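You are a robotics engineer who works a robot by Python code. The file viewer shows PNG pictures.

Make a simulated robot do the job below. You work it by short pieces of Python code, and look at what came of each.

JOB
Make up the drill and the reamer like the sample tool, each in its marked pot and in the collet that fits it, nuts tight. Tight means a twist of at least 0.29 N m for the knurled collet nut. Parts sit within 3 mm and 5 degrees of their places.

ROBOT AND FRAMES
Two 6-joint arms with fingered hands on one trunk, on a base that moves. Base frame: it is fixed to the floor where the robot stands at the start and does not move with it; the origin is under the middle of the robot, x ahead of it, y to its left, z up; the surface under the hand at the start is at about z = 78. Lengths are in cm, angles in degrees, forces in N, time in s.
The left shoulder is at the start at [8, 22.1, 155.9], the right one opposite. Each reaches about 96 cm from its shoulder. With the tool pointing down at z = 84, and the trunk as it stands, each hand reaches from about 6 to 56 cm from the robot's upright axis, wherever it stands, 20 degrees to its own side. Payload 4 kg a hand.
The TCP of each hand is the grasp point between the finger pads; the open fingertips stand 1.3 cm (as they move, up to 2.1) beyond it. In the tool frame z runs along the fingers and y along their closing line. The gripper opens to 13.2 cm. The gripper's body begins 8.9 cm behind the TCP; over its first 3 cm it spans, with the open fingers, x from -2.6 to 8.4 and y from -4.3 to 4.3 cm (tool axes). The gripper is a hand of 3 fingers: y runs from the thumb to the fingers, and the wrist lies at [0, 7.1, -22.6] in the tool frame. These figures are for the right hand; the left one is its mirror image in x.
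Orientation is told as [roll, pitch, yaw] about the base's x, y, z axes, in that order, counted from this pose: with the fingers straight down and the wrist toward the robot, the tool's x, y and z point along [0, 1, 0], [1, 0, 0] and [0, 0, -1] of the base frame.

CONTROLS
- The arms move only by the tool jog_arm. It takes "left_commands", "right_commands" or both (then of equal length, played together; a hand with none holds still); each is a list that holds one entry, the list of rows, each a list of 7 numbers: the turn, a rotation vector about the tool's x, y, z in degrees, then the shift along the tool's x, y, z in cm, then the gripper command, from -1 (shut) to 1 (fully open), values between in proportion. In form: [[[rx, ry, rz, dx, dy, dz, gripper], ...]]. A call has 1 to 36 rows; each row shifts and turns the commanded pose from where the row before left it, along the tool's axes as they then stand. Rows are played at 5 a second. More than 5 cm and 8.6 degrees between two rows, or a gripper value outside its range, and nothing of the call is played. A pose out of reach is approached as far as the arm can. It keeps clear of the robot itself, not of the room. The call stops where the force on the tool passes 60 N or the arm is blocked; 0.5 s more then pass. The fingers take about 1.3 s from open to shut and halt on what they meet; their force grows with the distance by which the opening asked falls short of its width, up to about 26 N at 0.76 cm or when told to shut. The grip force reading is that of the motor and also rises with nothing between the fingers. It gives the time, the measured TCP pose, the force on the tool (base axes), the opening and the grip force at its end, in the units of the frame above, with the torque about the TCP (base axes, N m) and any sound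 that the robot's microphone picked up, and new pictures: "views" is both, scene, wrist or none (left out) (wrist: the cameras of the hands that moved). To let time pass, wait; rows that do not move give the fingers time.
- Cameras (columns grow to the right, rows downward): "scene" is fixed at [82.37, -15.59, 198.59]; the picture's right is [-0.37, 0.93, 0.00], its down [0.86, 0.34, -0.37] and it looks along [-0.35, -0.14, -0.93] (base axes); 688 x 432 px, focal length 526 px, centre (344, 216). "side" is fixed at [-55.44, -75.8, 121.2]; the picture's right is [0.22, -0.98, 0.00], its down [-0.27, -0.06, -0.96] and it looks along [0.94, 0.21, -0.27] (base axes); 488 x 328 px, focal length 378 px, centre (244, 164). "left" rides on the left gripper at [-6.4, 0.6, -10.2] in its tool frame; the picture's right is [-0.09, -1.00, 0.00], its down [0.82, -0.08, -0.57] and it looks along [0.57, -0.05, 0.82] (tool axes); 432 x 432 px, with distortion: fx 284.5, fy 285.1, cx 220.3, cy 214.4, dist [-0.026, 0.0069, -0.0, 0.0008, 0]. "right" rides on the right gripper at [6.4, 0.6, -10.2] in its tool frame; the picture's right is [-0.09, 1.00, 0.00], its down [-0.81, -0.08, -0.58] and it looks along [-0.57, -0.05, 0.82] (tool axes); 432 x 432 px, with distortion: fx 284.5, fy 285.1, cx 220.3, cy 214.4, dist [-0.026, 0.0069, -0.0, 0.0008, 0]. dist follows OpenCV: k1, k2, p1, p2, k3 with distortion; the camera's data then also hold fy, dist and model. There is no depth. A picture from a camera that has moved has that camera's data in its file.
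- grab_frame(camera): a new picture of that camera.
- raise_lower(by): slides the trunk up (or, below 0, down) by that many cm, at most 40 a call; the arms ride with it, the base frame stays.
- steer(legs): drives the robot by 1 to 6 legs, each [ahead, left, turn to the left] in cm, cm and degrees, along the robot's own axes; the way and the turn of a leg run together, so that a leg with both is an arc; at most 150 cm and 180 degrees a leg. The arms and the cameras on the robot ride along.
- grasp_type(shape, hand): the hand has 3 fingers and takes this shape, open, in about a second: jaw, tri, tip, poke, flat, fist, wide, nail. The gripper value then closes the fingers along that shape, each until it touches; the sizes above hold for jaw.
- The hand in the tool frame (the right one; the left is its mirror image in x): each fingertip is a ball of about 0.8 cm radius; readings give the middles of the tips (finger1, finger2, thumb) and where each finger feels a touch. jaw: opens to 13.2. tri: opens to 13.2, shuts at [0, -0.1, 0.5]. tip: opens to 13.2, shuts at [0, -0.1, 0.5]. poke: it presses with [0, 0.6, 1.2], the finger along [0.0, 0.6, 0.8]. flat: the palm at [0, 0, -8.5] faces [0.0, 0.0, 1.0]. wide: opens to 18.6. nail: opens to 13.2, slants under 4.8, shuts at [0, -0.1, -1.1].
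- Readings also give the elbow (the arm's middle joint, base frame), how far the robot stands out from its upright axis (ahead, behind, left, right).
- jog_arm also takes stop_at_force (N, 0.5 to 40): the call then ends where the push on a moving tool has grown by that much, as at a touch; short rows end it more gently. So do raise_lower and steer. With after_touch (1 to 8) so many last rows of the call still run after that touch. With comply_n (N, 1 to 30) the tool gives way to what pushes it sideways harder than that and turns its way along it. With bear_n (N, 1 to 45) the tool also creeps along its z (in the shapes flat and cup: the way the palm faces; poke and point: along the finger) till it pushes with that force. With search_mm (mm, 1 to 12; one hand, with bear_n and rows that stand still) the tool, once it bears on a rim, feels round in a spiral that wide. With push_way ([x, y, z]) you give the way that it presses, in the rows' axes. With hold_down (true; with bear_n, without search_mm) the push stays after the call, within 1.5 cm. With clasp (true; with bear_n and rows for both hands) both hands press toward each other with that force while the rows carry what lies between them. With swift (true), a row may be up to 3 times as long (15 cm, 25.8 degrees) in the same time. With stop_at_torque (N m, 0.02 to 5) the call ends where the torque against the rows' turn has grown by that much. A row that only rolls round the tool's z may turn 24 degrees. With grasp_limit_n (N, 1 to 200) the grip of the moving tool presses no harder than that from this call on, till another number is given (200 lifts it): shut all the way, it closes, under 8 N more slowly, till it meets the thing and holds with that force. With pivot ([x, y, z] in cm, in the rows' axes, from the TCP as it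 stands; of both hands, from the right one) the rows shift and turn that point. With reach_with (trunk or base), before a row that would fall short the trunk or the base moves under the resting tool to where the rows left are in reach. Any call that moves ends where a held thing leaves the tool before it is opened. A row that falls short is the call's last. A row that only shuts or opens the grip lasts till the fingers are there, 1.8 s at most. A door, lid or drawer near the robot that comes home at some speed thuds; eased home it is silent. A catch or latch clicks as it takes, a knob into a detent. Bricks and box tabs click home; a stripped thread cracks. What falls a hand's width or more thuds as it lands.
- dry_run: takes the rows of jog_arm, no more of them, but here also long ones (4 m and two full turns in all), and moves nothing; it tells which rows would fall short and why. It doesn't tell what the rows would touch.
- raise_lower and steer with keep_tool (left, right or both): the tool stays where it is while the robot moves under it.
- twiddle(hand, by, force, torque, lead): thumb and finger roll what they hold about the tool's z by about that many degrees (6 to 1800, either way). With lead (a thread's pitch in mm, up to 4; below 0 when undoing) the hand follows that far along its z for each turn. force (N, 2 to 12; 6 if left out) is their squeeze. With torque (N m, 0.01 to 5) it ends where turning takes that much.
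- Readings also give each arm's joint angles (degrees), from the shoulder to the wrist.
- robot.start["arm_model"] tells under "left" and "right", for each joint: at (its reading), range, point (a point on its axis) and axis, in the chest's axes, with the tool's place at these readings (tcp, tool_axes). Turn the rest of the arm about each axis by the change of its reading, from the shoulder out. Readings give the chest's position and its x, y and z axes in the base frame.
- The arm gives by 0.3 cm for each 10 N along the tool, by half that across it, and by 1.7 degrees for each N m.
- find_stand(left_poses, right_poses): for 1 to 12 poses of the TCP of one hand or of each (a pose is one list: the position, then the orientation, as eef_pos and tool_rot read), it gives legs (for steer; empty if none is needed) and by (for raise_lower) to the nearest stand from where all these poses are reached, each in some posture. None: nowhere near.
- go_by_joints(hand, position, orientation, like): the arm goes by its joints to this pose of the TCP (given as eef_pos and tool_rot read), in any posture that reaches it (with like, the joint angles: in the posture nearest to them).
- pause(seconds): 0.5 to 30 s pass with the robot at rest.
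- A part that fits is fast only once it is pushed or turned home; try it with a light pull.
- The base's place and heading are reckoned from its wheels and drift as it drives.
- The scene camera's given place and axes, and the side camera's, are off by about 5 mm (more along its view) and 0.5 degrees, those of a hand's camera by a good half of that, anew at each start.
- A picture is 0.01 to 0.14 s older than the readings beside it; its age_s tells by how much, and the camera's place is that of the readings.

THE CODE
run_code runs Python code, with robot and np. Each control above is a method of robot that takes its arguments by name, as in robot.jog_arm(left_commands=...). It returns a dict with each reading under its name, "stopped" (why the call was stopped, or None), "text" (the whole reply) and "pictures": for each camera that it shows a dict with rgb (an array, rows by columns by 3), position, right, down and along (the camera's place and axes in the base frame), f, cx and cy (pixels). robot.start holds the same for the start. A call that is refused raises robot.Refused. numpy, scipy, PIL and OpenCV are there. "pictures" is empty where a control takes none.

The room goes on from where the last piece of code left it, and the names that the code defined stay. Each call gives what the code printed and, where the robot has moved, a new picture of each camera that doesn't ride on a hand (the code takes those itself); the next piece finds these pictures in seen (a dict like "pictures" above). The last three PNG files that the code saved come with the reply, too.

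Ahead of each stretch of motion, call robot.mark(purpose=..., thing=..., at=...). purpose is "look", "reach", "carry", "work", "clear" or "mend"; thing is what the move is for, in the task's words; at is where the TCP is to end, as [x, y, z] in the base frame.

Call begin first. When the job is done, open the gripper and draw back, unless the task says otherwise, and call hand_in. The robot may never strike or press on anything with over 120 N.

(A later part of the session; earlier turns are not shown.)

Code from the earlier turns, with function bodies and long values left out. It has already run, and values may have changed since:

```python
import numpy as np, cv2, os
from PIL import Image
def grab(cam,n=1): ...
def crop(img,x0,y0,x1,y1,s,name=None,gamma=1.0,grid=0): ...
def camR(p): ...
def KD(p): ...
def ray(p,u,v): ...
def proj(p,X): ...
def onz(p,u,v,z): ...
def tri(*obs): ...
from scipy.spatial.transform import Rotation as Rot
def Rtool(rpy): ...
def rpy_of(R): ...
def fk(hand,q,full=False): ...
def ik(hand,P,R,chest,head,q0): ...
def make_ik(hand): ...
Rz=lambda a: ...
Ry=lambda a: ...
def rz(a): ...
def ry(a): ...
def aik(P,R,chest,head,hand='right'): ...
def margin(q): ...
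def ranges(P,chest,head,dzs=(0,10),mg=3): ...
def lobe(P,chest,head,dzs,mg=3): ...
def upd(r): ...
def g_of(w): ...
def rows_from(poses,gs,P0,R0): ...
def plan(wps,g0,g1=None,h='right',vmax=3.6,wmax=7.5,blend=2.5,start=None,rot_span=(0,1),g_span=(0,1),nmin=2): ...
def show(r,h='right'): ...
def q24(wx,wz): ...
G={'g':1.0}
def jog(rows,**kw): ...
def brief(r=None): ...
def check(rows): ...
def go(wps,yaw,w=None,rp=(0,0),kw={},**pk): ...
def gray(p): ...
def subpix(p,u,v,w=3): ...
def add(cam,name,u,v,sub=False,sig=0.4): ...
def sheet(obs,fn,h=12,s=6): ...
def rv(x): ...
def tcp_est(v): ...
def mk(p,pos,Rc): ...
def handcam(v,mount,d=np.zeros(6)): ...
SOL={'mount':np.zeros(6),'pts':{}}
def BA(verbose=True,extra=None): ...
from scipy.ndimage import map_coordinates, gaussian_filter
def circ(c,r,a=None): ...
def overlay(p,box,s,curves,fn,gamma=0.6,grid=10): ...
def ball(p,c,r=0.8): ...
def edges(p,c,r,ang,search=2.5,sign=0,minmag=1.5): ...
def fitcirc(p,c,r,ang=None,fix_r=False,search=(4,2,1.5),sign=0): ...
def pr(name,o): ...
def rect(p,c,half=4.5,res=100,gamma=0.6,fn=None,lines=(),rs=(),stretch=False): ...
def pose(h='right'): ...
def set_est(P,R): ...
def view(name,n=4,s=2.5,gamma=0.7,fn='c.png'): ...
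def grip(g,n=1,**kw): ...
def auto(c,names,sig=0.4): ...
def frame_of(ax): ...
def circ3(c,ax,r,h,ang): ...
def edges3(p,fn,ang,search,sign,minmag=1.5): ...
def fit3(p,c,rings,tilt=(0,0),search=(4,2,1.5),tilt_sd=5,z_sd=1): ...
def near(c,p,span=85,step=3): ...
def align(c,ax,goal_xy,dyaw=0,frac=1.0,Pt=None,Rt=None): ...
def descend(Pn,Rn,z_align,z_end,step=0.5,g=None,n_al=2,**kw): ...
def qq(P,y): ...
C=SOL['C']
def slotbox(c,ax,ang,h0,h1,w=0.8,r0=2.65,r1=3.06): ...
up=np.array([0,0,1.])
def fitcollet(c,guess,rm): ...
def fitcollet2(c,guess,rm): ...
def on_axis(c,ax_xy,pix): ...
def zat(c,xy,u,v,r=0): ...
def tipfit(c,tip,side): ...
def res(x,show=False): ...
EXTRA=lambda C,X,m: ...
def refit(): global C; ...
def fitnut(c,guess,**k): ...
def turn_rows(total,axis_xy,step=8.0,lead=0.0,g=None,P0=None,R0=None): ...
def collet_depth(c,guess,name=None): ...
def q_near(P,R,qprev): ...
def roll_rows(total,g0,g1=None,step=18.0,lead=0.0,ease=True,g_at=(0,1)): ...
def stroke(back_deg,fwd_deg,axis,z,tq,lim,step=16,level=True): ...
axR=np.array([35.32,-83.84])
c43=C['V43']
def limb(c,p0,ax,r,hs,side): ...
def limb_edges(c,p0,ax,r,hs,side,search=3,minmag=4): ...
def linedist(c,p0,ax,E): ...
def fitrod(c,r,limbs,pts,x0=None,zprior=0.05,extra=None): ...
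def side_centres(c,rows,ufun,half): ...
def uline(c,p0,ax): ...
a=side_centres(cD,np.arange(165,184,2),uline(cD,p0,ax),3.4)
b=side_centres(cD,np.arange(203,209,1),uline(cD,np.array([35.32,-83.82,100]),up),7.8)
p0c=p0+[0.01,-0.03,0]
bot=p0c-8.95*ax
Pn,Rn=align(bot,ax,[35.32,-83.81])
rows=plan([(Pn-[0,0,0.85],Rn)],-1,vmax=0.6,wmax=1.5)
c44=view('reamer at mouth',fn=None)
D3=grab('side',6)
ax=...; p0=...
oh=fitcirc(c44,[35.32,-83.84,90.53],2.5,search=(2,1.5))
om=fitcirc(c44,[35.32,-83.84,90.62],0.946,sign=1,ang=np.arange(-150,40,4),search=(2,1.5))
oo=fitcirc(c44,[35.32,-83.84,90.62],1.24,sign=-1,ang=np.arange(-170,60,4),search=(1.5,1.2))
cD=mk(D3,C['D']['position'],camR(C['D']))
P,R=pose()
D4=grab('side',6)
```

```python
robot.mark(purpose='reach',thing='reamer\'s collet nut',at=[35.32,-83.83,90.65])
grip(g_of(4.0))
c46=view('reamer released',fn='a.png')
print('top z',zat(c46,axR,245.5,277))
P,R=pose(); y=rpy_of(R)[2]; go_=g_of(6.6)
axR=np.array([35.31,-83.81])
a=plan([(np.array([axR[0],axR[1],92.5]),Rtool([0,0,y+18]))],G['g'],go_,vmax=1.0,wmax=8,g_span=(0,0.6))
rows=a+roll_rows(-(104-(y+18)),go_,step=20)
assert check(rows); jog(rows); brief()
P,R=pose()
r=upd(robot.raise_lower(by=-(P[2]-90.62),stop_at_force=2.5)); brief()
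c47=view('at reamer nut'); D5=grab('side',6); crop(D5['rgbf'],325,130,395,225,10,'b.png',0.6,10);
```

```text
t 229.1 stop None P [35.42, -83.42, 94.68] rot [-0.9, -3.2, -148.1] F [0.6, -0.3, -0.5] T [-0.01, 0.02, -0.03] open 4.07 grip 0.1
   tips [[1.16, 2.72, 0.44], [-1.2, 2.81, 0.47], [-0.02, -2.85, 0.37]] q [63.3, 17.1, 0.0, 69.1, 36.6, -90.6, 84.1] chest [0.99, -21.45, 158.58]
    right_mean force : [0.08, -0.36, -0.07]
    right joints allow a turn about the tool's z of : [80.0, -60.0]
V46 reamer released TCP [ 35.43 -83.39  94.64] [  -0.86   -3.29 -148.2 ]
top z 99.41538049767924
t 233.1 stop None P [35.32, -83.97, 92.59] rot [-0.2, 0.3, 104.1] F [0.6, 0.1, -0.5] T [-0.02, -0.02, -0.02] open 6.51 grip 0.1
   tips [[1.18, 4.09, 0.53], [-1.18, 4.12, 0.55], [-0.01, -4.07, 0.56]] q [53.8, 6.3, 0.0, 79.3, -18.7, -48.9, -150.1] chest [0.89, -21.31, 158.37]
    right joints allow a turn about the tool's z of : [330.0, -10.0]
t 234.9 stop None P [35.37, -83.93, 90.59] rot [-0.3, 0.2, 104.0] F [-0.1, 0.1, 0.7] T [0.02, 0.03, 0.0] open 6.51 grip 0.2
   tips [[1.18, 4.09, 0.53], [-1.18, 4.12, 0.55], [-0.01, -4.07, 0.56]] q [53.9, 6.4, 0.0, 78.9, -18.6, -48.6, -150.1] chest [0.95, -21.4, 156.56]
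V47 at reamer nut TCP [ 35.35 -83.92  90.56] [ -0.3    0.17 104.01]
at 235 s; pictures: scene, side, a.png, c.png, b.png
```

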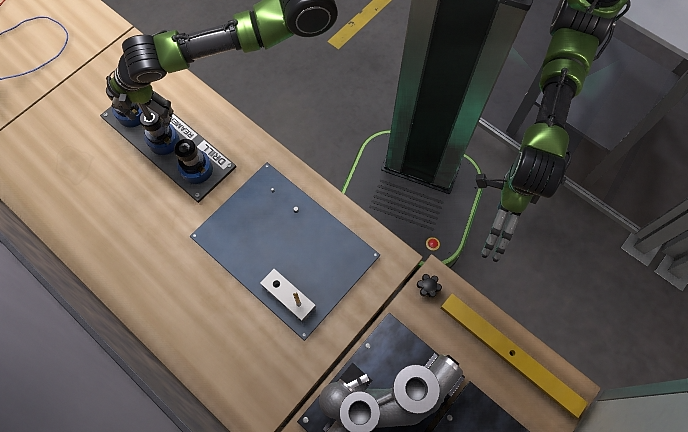

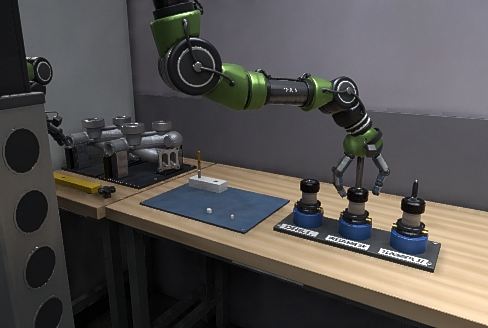

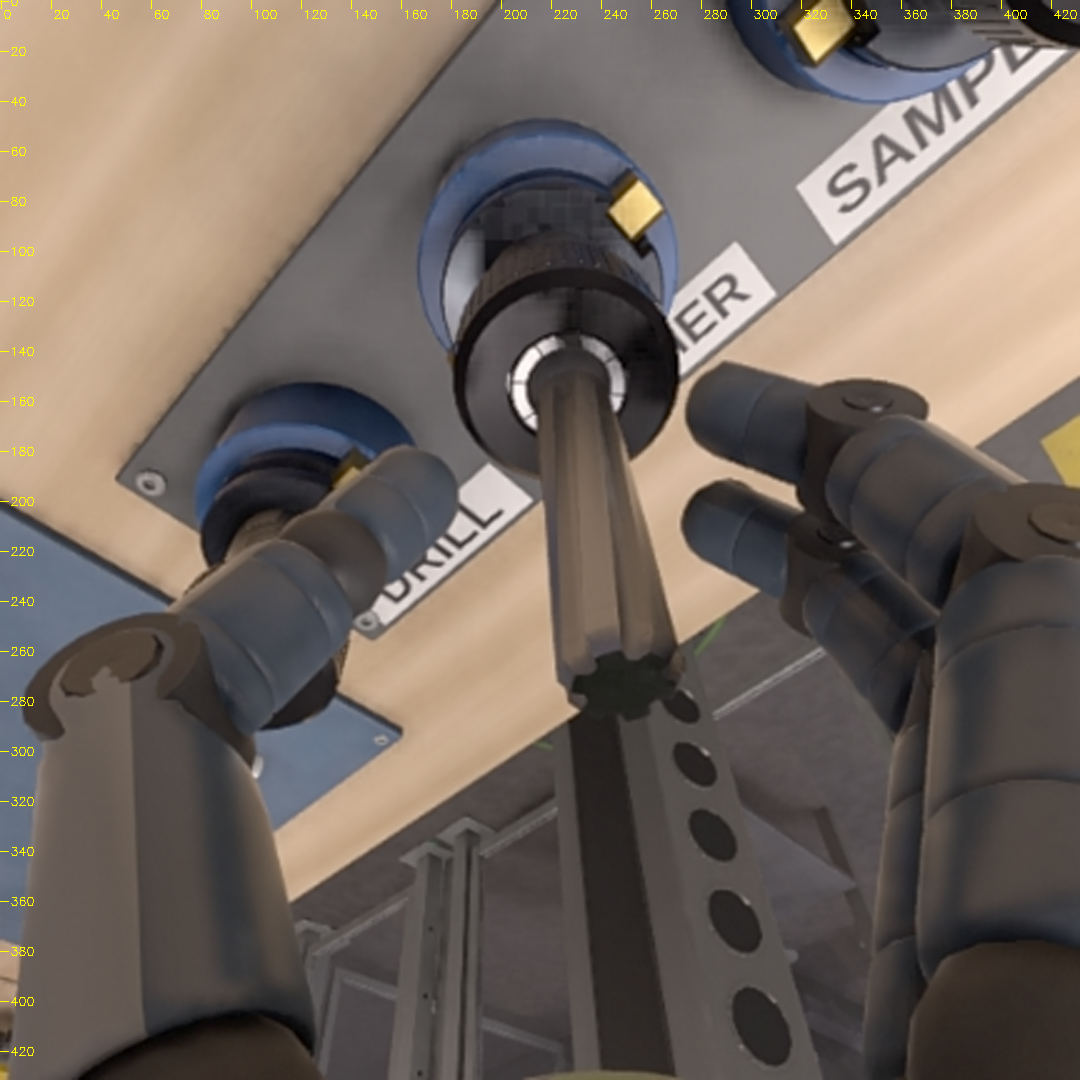

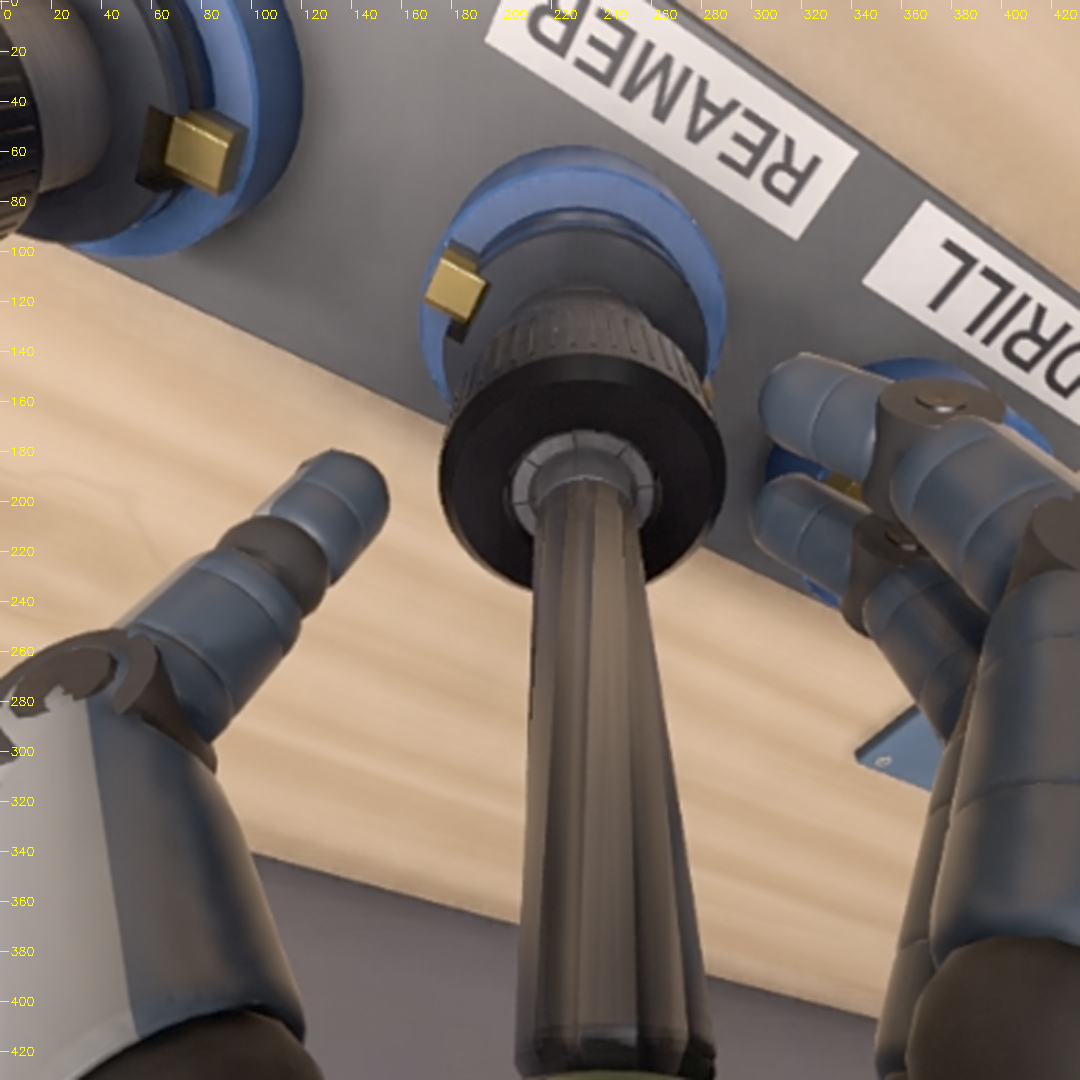

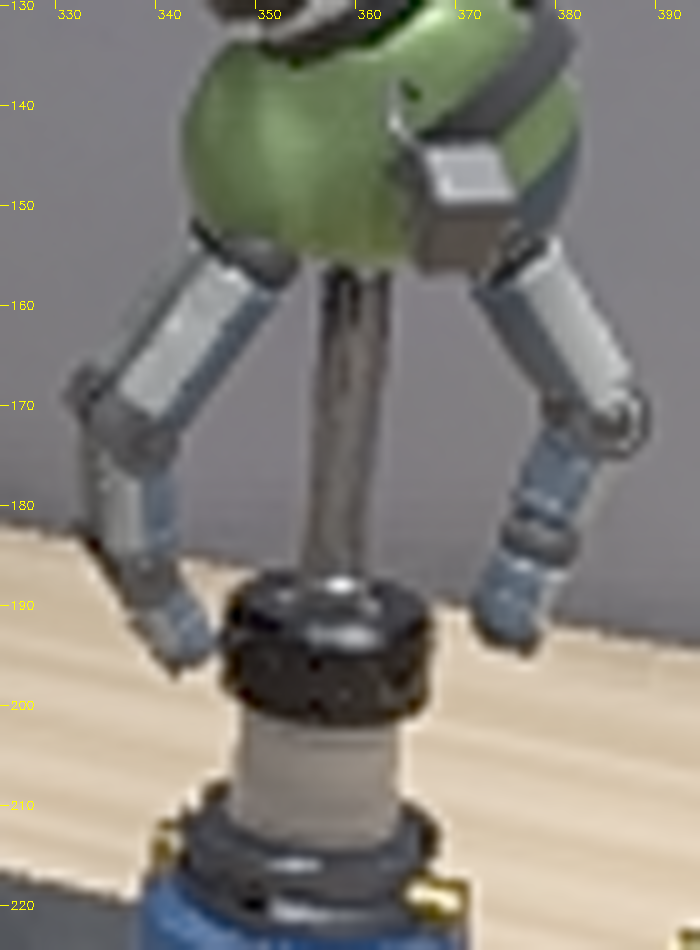

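```python
robot.mark(purpose='work',thing='tighten the reamer\'s collet nut',at=[35.32,-83.85,90.58])
r=grip(-1,2,grasp_limit_n=13)
y0=r['right_tool_rot'][2]
fw=[[0,0,a,0,0,0,-1] for a in [6]+[12]*11+[8]*2+[6]*22]
print(sum(x[2] for x in fw)); assert check(fw)
assert len(r.get('right_touch',[]))==3
r=jog(fw,stop_at_torque=0.17); brief(); print('turned',(y0-r['right_tool_rot'][2])%360)
c48=view('reamer nut snug')
```

```text
t 236.5 stop None P [35.37, -84.07, 90.6] rot [-0.2, 0.1, 104.0] F [-0.1, 0.5, -0.7] T [0.07, 0.02, 0.03] open 4.28 grip 13.2
   tips [[1.28, 3.04, 0.46], [-1.23, 3.02, 0.48], [-0.01, -2.83, 0.41]] q [53.9, 6.4, 0.0, 78.8, -18.5, -48.6, -150.1] chest [0.96, -21.44, 156.56]
    right_mean force : [-0.12, 0.17, -0.06]
    right_touch : [[0.99, 2.4, 0.6], [-1.01, 2.52, 0.49], [-0.01, -2.24, 0.48]]
    right joints allow a turn about the tool's z of : [330.0, -10.0]
286
t 243.9 stop stopped in row 33 (right hand): the torque grew by the amount asked; the commanded pose is now the measured one P [35.44, -83.84, 90.46] rot [0.0, 0.1, -155.6] F [1.1, 1.3, -0.2] T [0.0, -0.03, 0.09] open 4.27 grip 13.0
   tips [[1.13, 2.86, 0.42], [-1.14, 2.92, 0.49], [0.01, -2.96, 0.38]] q [65.2, 16.8, 0.0, 64.8, 40.5, -83.4, 84.8] chest [0.99, -21.43, 156.57]
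    right_touch : [[0.88, 2.43, 0.49], [-0.97, 2.42, 0.51], [0.05, -2.37, 0.41]]
    right joints allow a turn about the tool's z of : [70.0, -270.0]
    stopped in row 33 (right hand) : the torque grew by the amount asked; the commanded pose is now the measured one
turned 259.6
V48 reamer nut snug TCP [ 35.43 -83.73  90.45] [  -0.06    0.1  -155.58]
at 244 s; pictures: scene, side, c.png
```

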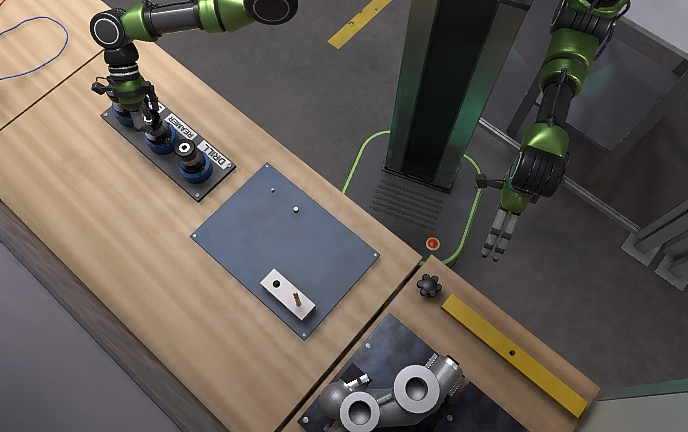

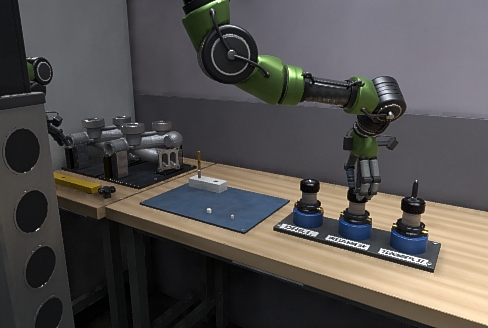

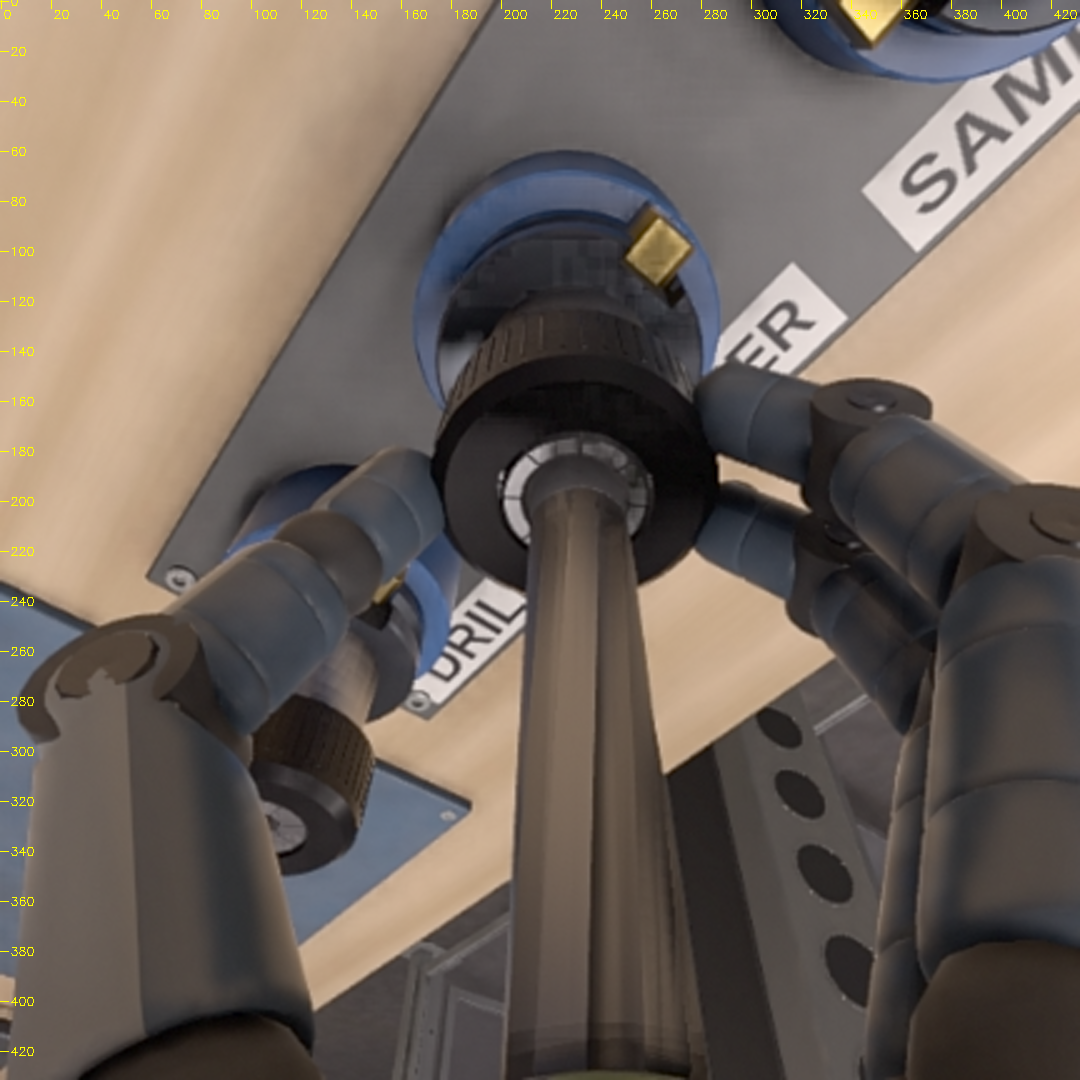

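```python
def tighten(deg,n,lim=18,tq=0.5):
    r=jog([[0,0,deg/n,0,0,0,-1]]*n,grasp_limit_n=lim,stop_at_torque=tq)
    print('yaw',r['right_tool_rot'][2],'T',r['right_ft_torque'],'F',r['right_force'],'grip',r['right_grip_force'],'P',r['right_eef_pos'],r['stopped'],[ (k,r[k]) for k in r if 'sound' in k or 'heard' in k]); return r
r=tighten(6,3)
c49=view('reamer nut t1',fn=None)
Image.fromarray(np.hstack([crop(c['rgbf'],165,55,295,205,5,None,0.45,10) for c in(c48,c49)])).save('a.png')
```

```text
yaw -161.0 T [-0.02, 0.02, 0.26] F [1.5, 1.8, 0.2] grip 18.0 P [35.47, -83.84, 90.45] None []
V49 reamer nut t1 TCP [ 35.53 -83.82  90.44] [  -0.     -0.01 -160.97]
at 245 s; pictures: scene, side, a.png
```

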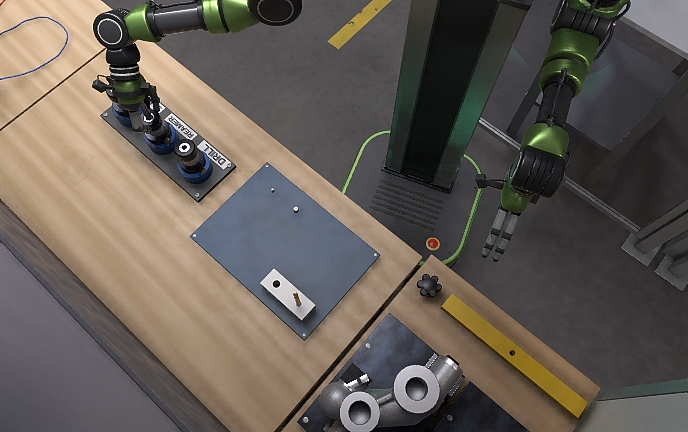

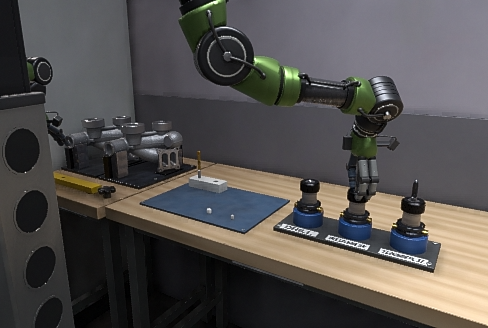

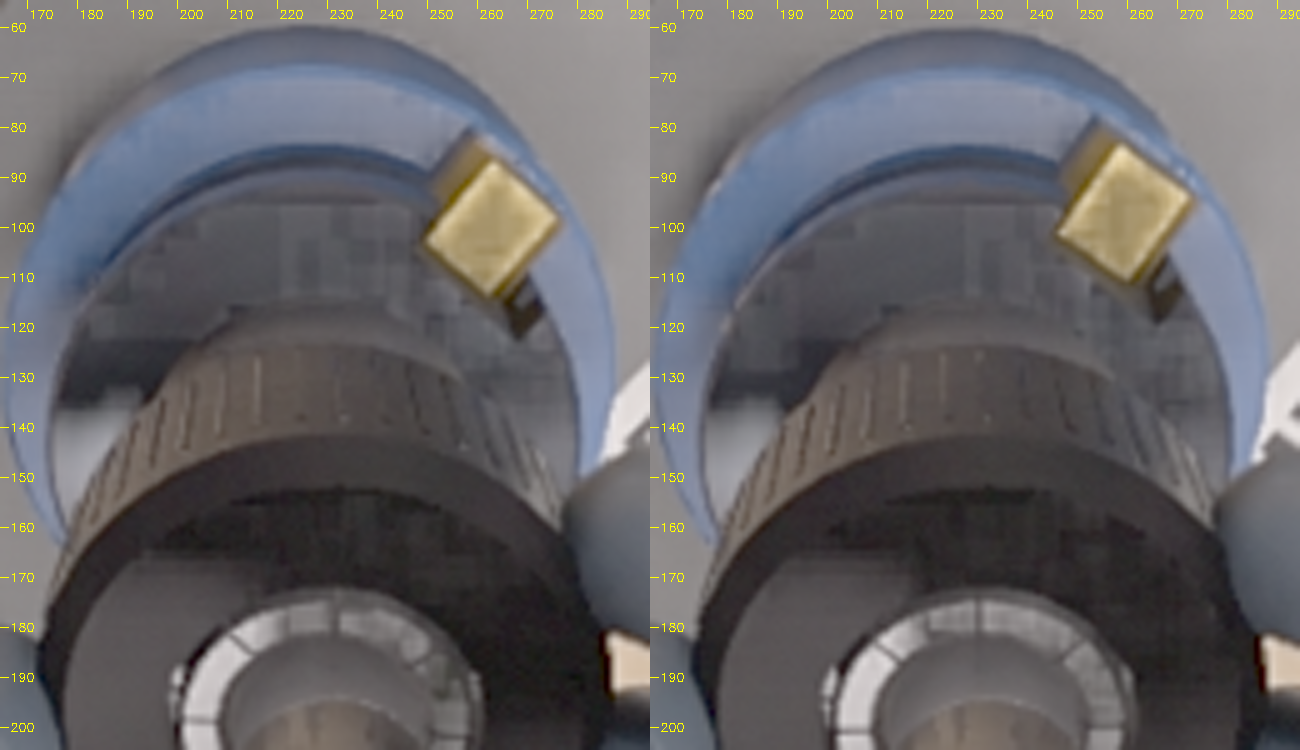

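```python
r=tighten(10,5,tq=0.25)
c50=view('reamer nut t2',fn=None)
Image.fromarray(np.hstack([crop(c['rgbf'],165,55,295,205,5,None,0.45,10) for c in(c49,c50)])).save('a.png')
```

```text
yaw -170.9 T [0.02, -0.02, 0.33] F [2.2, 0.0, 0.3] grip 17.5 P [35.46, -83.85, 90.46] None []
V50 reamer nut t2 TCP [ 35.49 -83.77  90.45] [  -0.1    -0.04 -170.88]
at 246 s; pictures: scene, side, a.png
```

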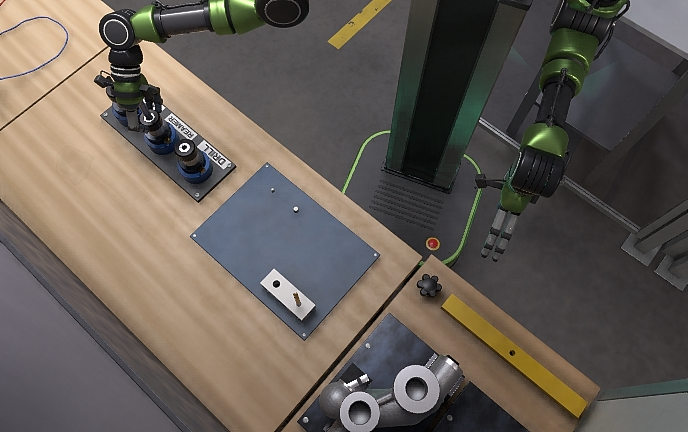

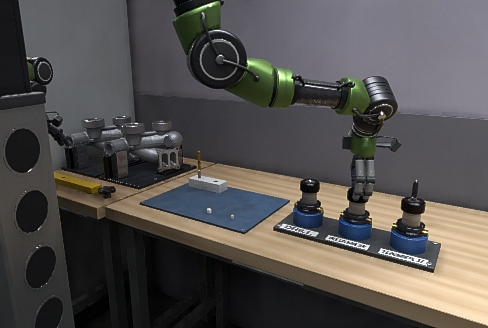

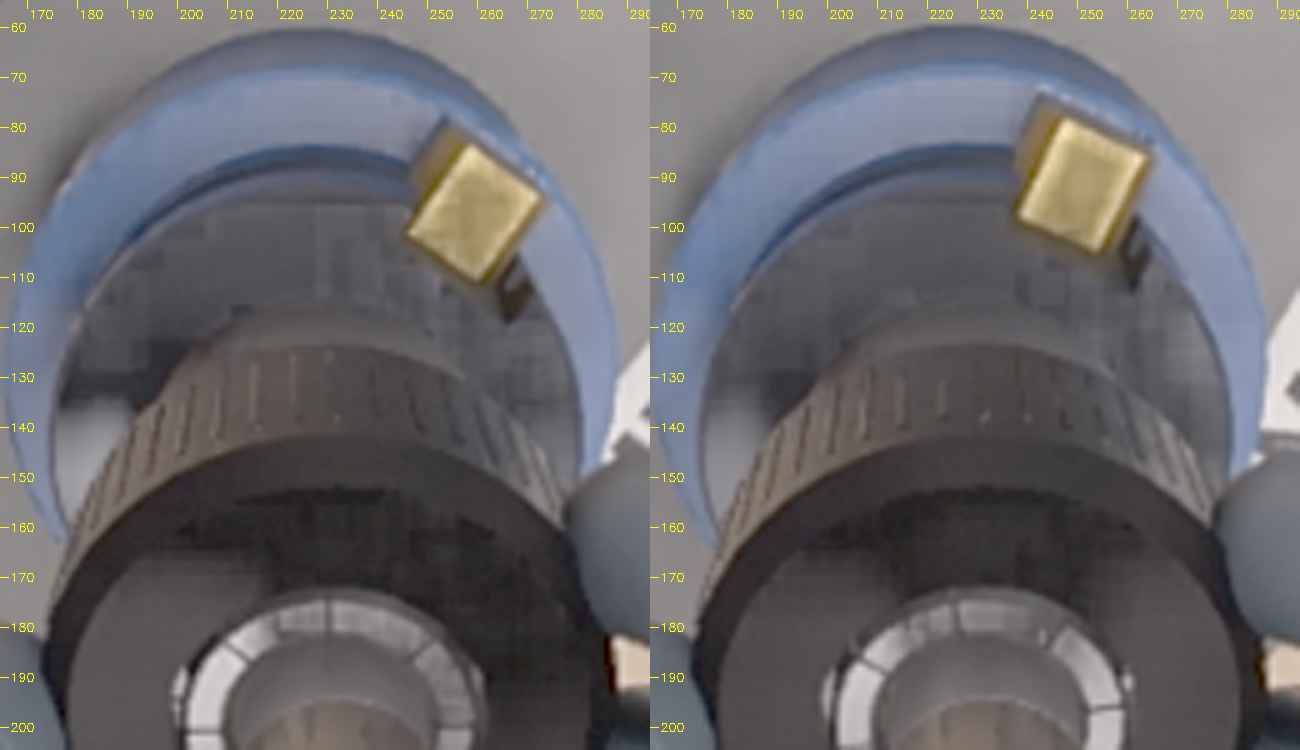

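```python
r=tighten(13,6,lim=20,tq=0.2)
c51=view('reamer nut t3',fn='c.png')
Image.fromarray(np.hstack([crop(c['rgbf'],165,55,295,205,5,None,0.45,10) for c in(c50,c51)])).save('a.png')
```

```text
yaw 176.4 T [-0.01, 0.05, 0.45] F [1.4, -0.7, 0.2] grip 19.4 P [35.48, -83.87, 90.46] None []
V51 reamer nut t3 TCP [ 35.47 -83.89  90.49] [ -0.24   0.16 176.24]
at 248 s; pictures: scene, side, c.png, a.png
```

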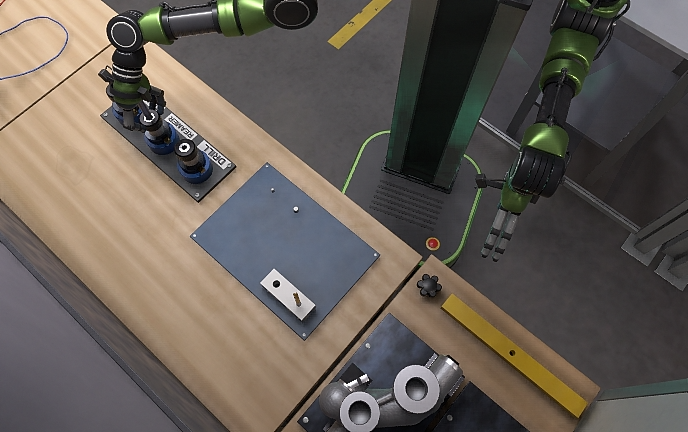

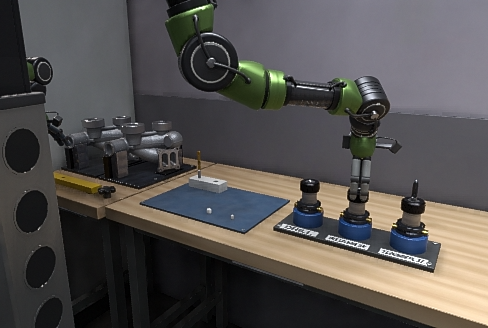

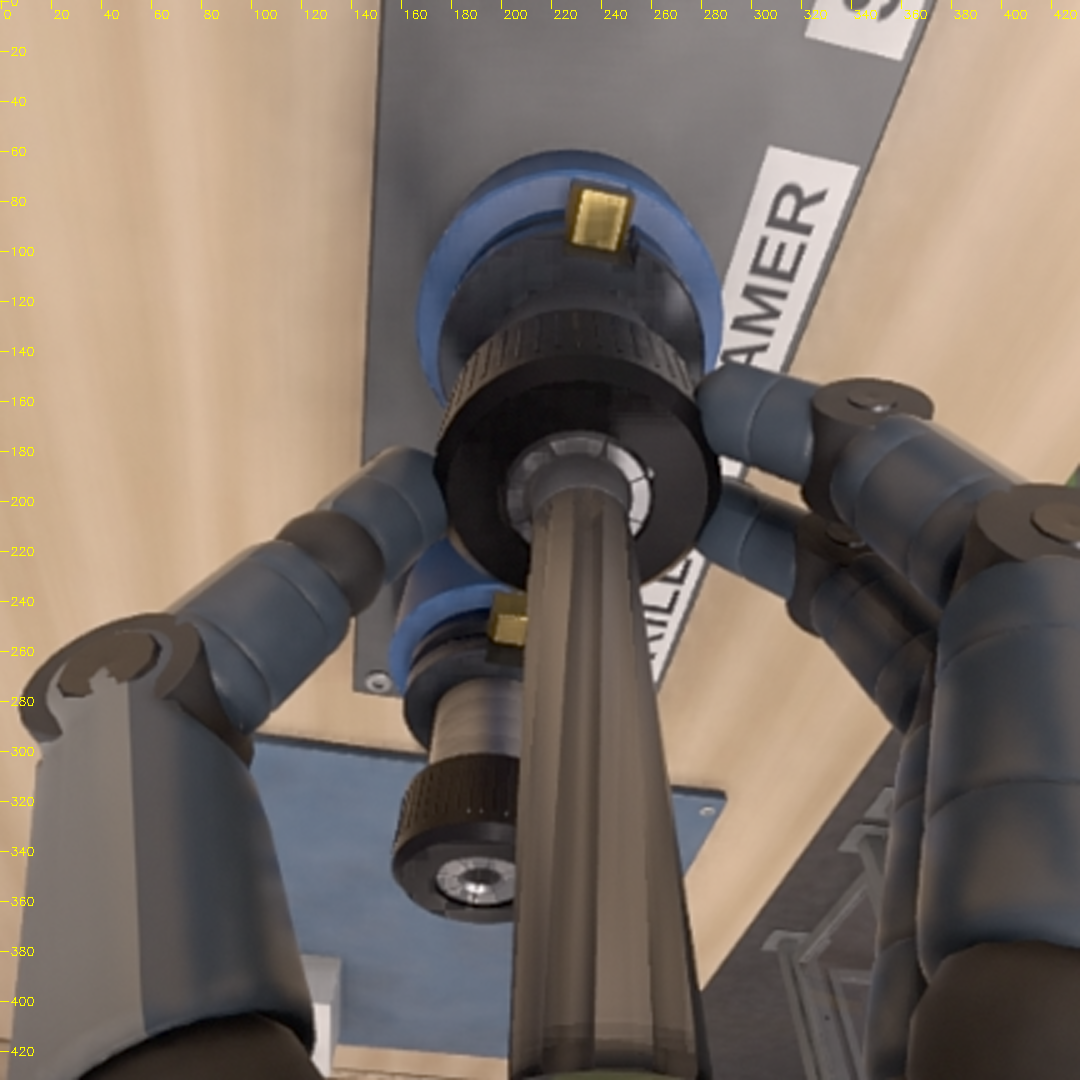

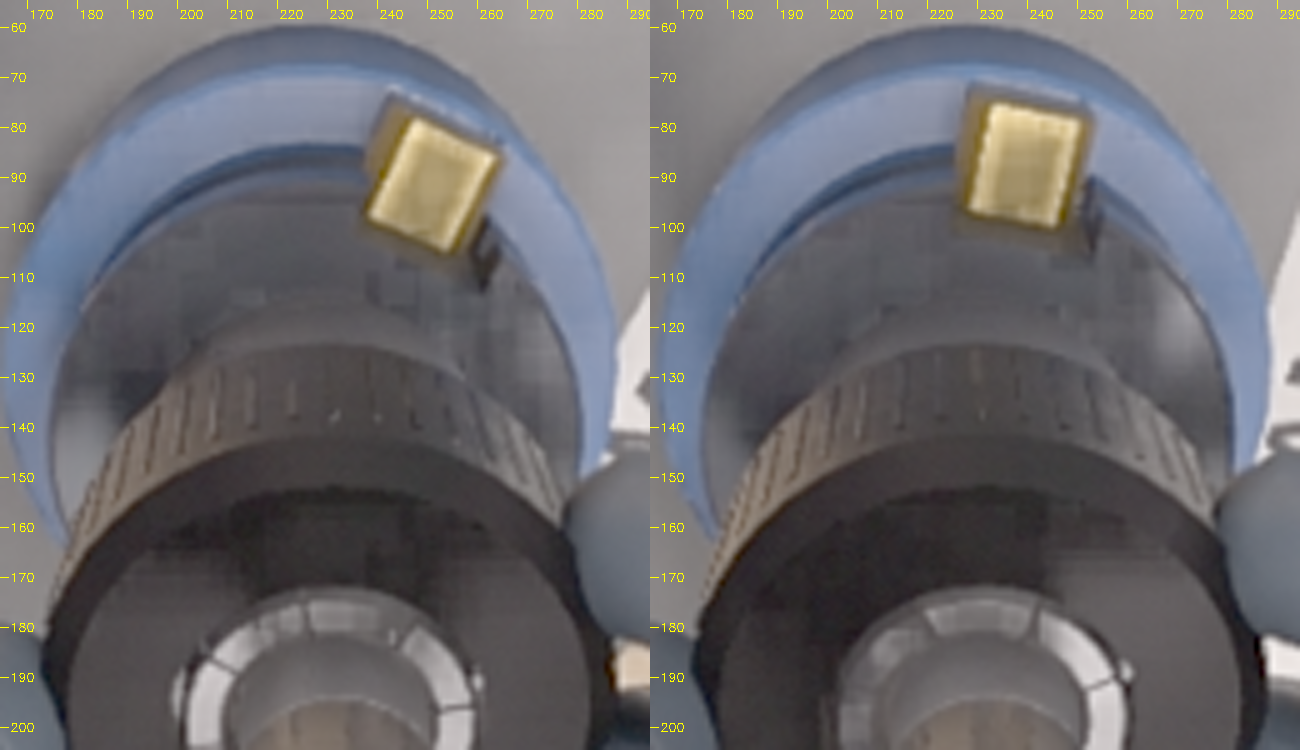

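```python
robot.mark(purpose='clear',thing='made-up reamer',at=[35.45,-83.85,101.5])
grip(g_of(6.4))
c52=view('reamer done',fn='a.png')
r=upd(robot.raise_lower(by=1.9)); brief(); print(r['trunk travel left (down, up)']); chest=np.array(r['chest position'])
a_t=np.array([0.034,-0.054,1.]); a_t/=np.linalg.norm(a_t)
Qt=Rot.from_rotvec(np.cross(a_t,[0,0,1.])).as_matrix()
Rd=Rtool([0,0,-145])@Qt; print(Rd@a_t,rpy_of(Rd))
dr=np.array([62.11,-33.92,87.55]); tD=dr-Rd@[-0.62,0,0.44]; print(tD)
robot.mark(purpose='reach',thing='drill',at=[float(x) for x in tD])
P,R=pose()
rows=plan([[P[0],P[1],102.3],[44,-68,101.5],[tD[0]-2,tD[1]-4,95.5],(np.array([tD[0],tD[1],93.6]),Rd)],G['g'],g_of(3.2),blend=2.0,rot_span=(0.2,0.9),g_span=(0.35,0.85),vmax=3.2)
assert check(rows); jog(rows); brief()
c53=view('over drill')
```

```text
t 249.4 stop None P [35.39, -83.82, 90.46] rot [-0.2, 0.0, 175.3] F [-0.8, -0.2, -0.2] T [0.01, 0.01, 0.02] open 6.31 grip 0.0
   tips [[1.14, 3.94, 0.51], [-1.27, 3.88, 0.46], [0.03, -4.06, 0.51]] q [64.1, 10.8, 0.0, 73.1, 37.5, -66.1, 110.4] chest [0.98, -21.43, 156.67]
    right_mean force : [0.58, -0.45, -0.04]
    right joints allow a turn about the tool's z of : [40.0, -300.0]
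V52 reamer done TCP [ 35.37 -83.78  90.48] [ -0.18  -0.03 175.31]
t 250.4 stop None P [35.34, -83.85, 92.41] rot [-0.2, 0.0, 175.4] F [1.0, -0.3, 0.4] T [-0.01, 0.01, 0.0] open 6.37 grip 0.0
   tips [[1.14, 3.94, 0.51], [-1.27, 3.88, 0.46], [0.03, -4.06, 0.51]] q [64.1, 10.8, 0.0, 73.3, 37.5, -66.2, 110.5] chest [0.8, -21.27, 158.5]
[-83.8, 0.2]
[ 0.  0. -1.] [  -1.95   -3.09 -144.95]
[ 62.49 -34.43  87.97]
t 256.3 stop None P [62.48, -34.51, 93.53] rot [-1.3, -3.3, -145.3] F [1.0, -0.1, -0.7] T [0.02, -0.02, 0.03] open 3.17 grip 0.1
   tips [[1.19, 2.45, 0.67], [-1.24, 2.32, 0.53], [-0.01, -2.51, 0.37]] q [-5.9, 19.0, 0.0, 64.4, 22.6, -52.8, 142.7] chest [0.94, -21.27, 158.43]
    right joints allow a turn about the tool's z of : [20.0, -80.0]
V53 over drill TCP [ 62.53 -34.54  93.5 ] [  -1.36   -3.28 -145.29]
at 256 s; pictures: scene, side, a.png, c.png
```

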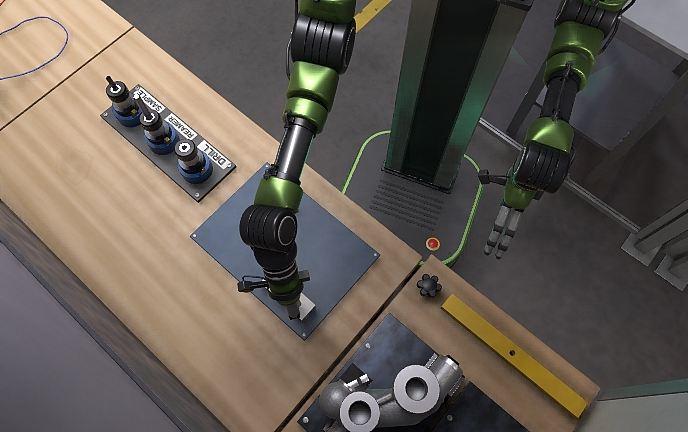

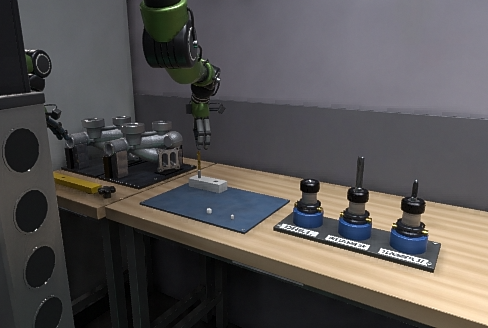

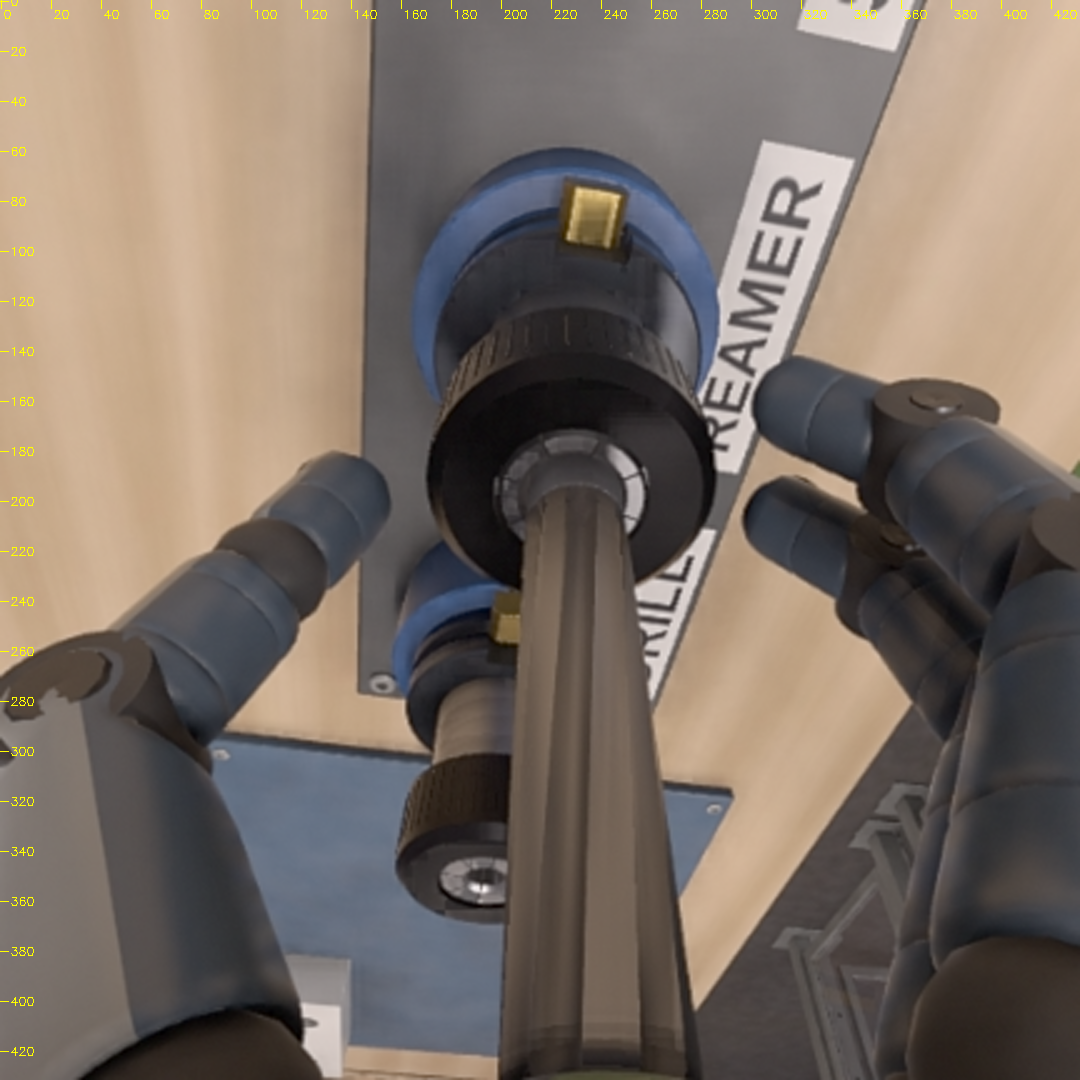

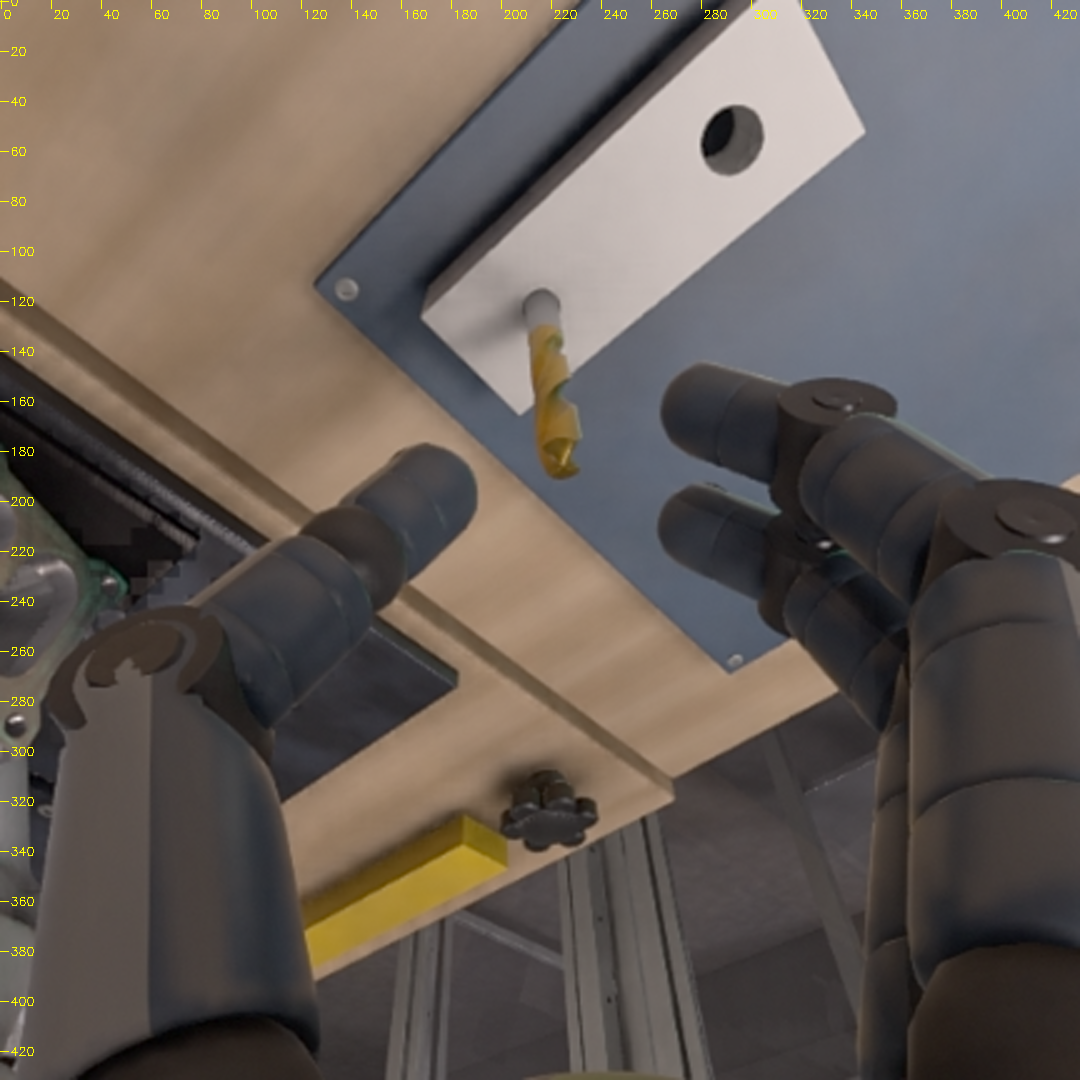

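```python
auto(c53,['blk_a','blk_c','blk_d']); add('V53','drillfoot',216,122,sig=.6); add('V53','reamfoot',292.3,55.3,sig=.6); add('V53','drilltop',222.5,183,sig=.8); add('V41','drilltop',112.5,325.5,sig=1.2)
refit(); c53=C['V53']
dt,df=SOL['pts']['drilltop'],SOL['pts']['drillfoot']; print(dt,df,c53['Pt'],rpy_of(c53['Rt']))
overlay(c53,(190,105,250,200),10,[circ(dt-[0,0,0.15],0.5),circ(df,0.55),circ(df+(dt-df)*0.32,0.5)],'a.png',gamma=0.7)
dr=df+(dt-df)*(87.55-df[2])/(dt[2]-df[2]); tD=dr-Rd@[-0.62,0,0.44]; print(dr,tD)
rows=plan([[tD[0],tD[1],92.3],(tD,Rd)],G['g'],g_of(2.4),vmax=1.5,blend=0.5); assert check(rows); jog(rows); brief()
c54=view('around drill')
auto(c54,['blk_c','blk_d','blk_a']); refit(); c54=C['V54']
print('in tool',c54['Rt'].T@(dr-c54['Pt']))
```

```text
mount [ 0.18 -0.25 -0.22  0.26 -0.38 -0.09] sd [0.03 0.03 0.04 0.06 0.07 0.06] odo [ 0.04  0.2  -0.06] cost 73.34436463213774 348
[ 62.13 -33.86  91.02] [ 62.21 -33.9   81.88] [ 62.53 -34.47  93.5 ] [  -1.38   -3.23 -145.25]
[ 62.16 -33.88  87.55] [ 62.54 -34.38  87.97]
t 258.1 stop None P [62.5, -34.43, 87.87] rot [-2.0, -3.2, -144.7] F [-0.2, -0.2, -1.3] T [0.0, 0.02, -0.01] open 2.39 grip 0.0
   tips [[1.19, 2.03, 0.48], [-1.21, 1.97, 0.62], [-0.02, -2.07, 0.39]] q [-5.7, 23.2, 0.0, 48.2, 28.2, -42.5, 135.0] chest [0.94, -21.27, 158.43]
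    right joints allow a turn about the tool's z of : [20.0, -40.0]
V54 around drill TCP [ 62.53 -34.35  87.97] [  -1.92   -3.22 -144.7 ]
mount [ 0.18 -0.25 -0.21  0.26 -0.38 -0.09] sd [0.03 0.03 0.04 0.06 0.07 0.06] odo [ 0.04  0.2  -0.06] cost 74.1043482409951 354
in tool [-0.6  -0.    0.42]
at 258 s; pictures: scene, side, a.png, c.png
```

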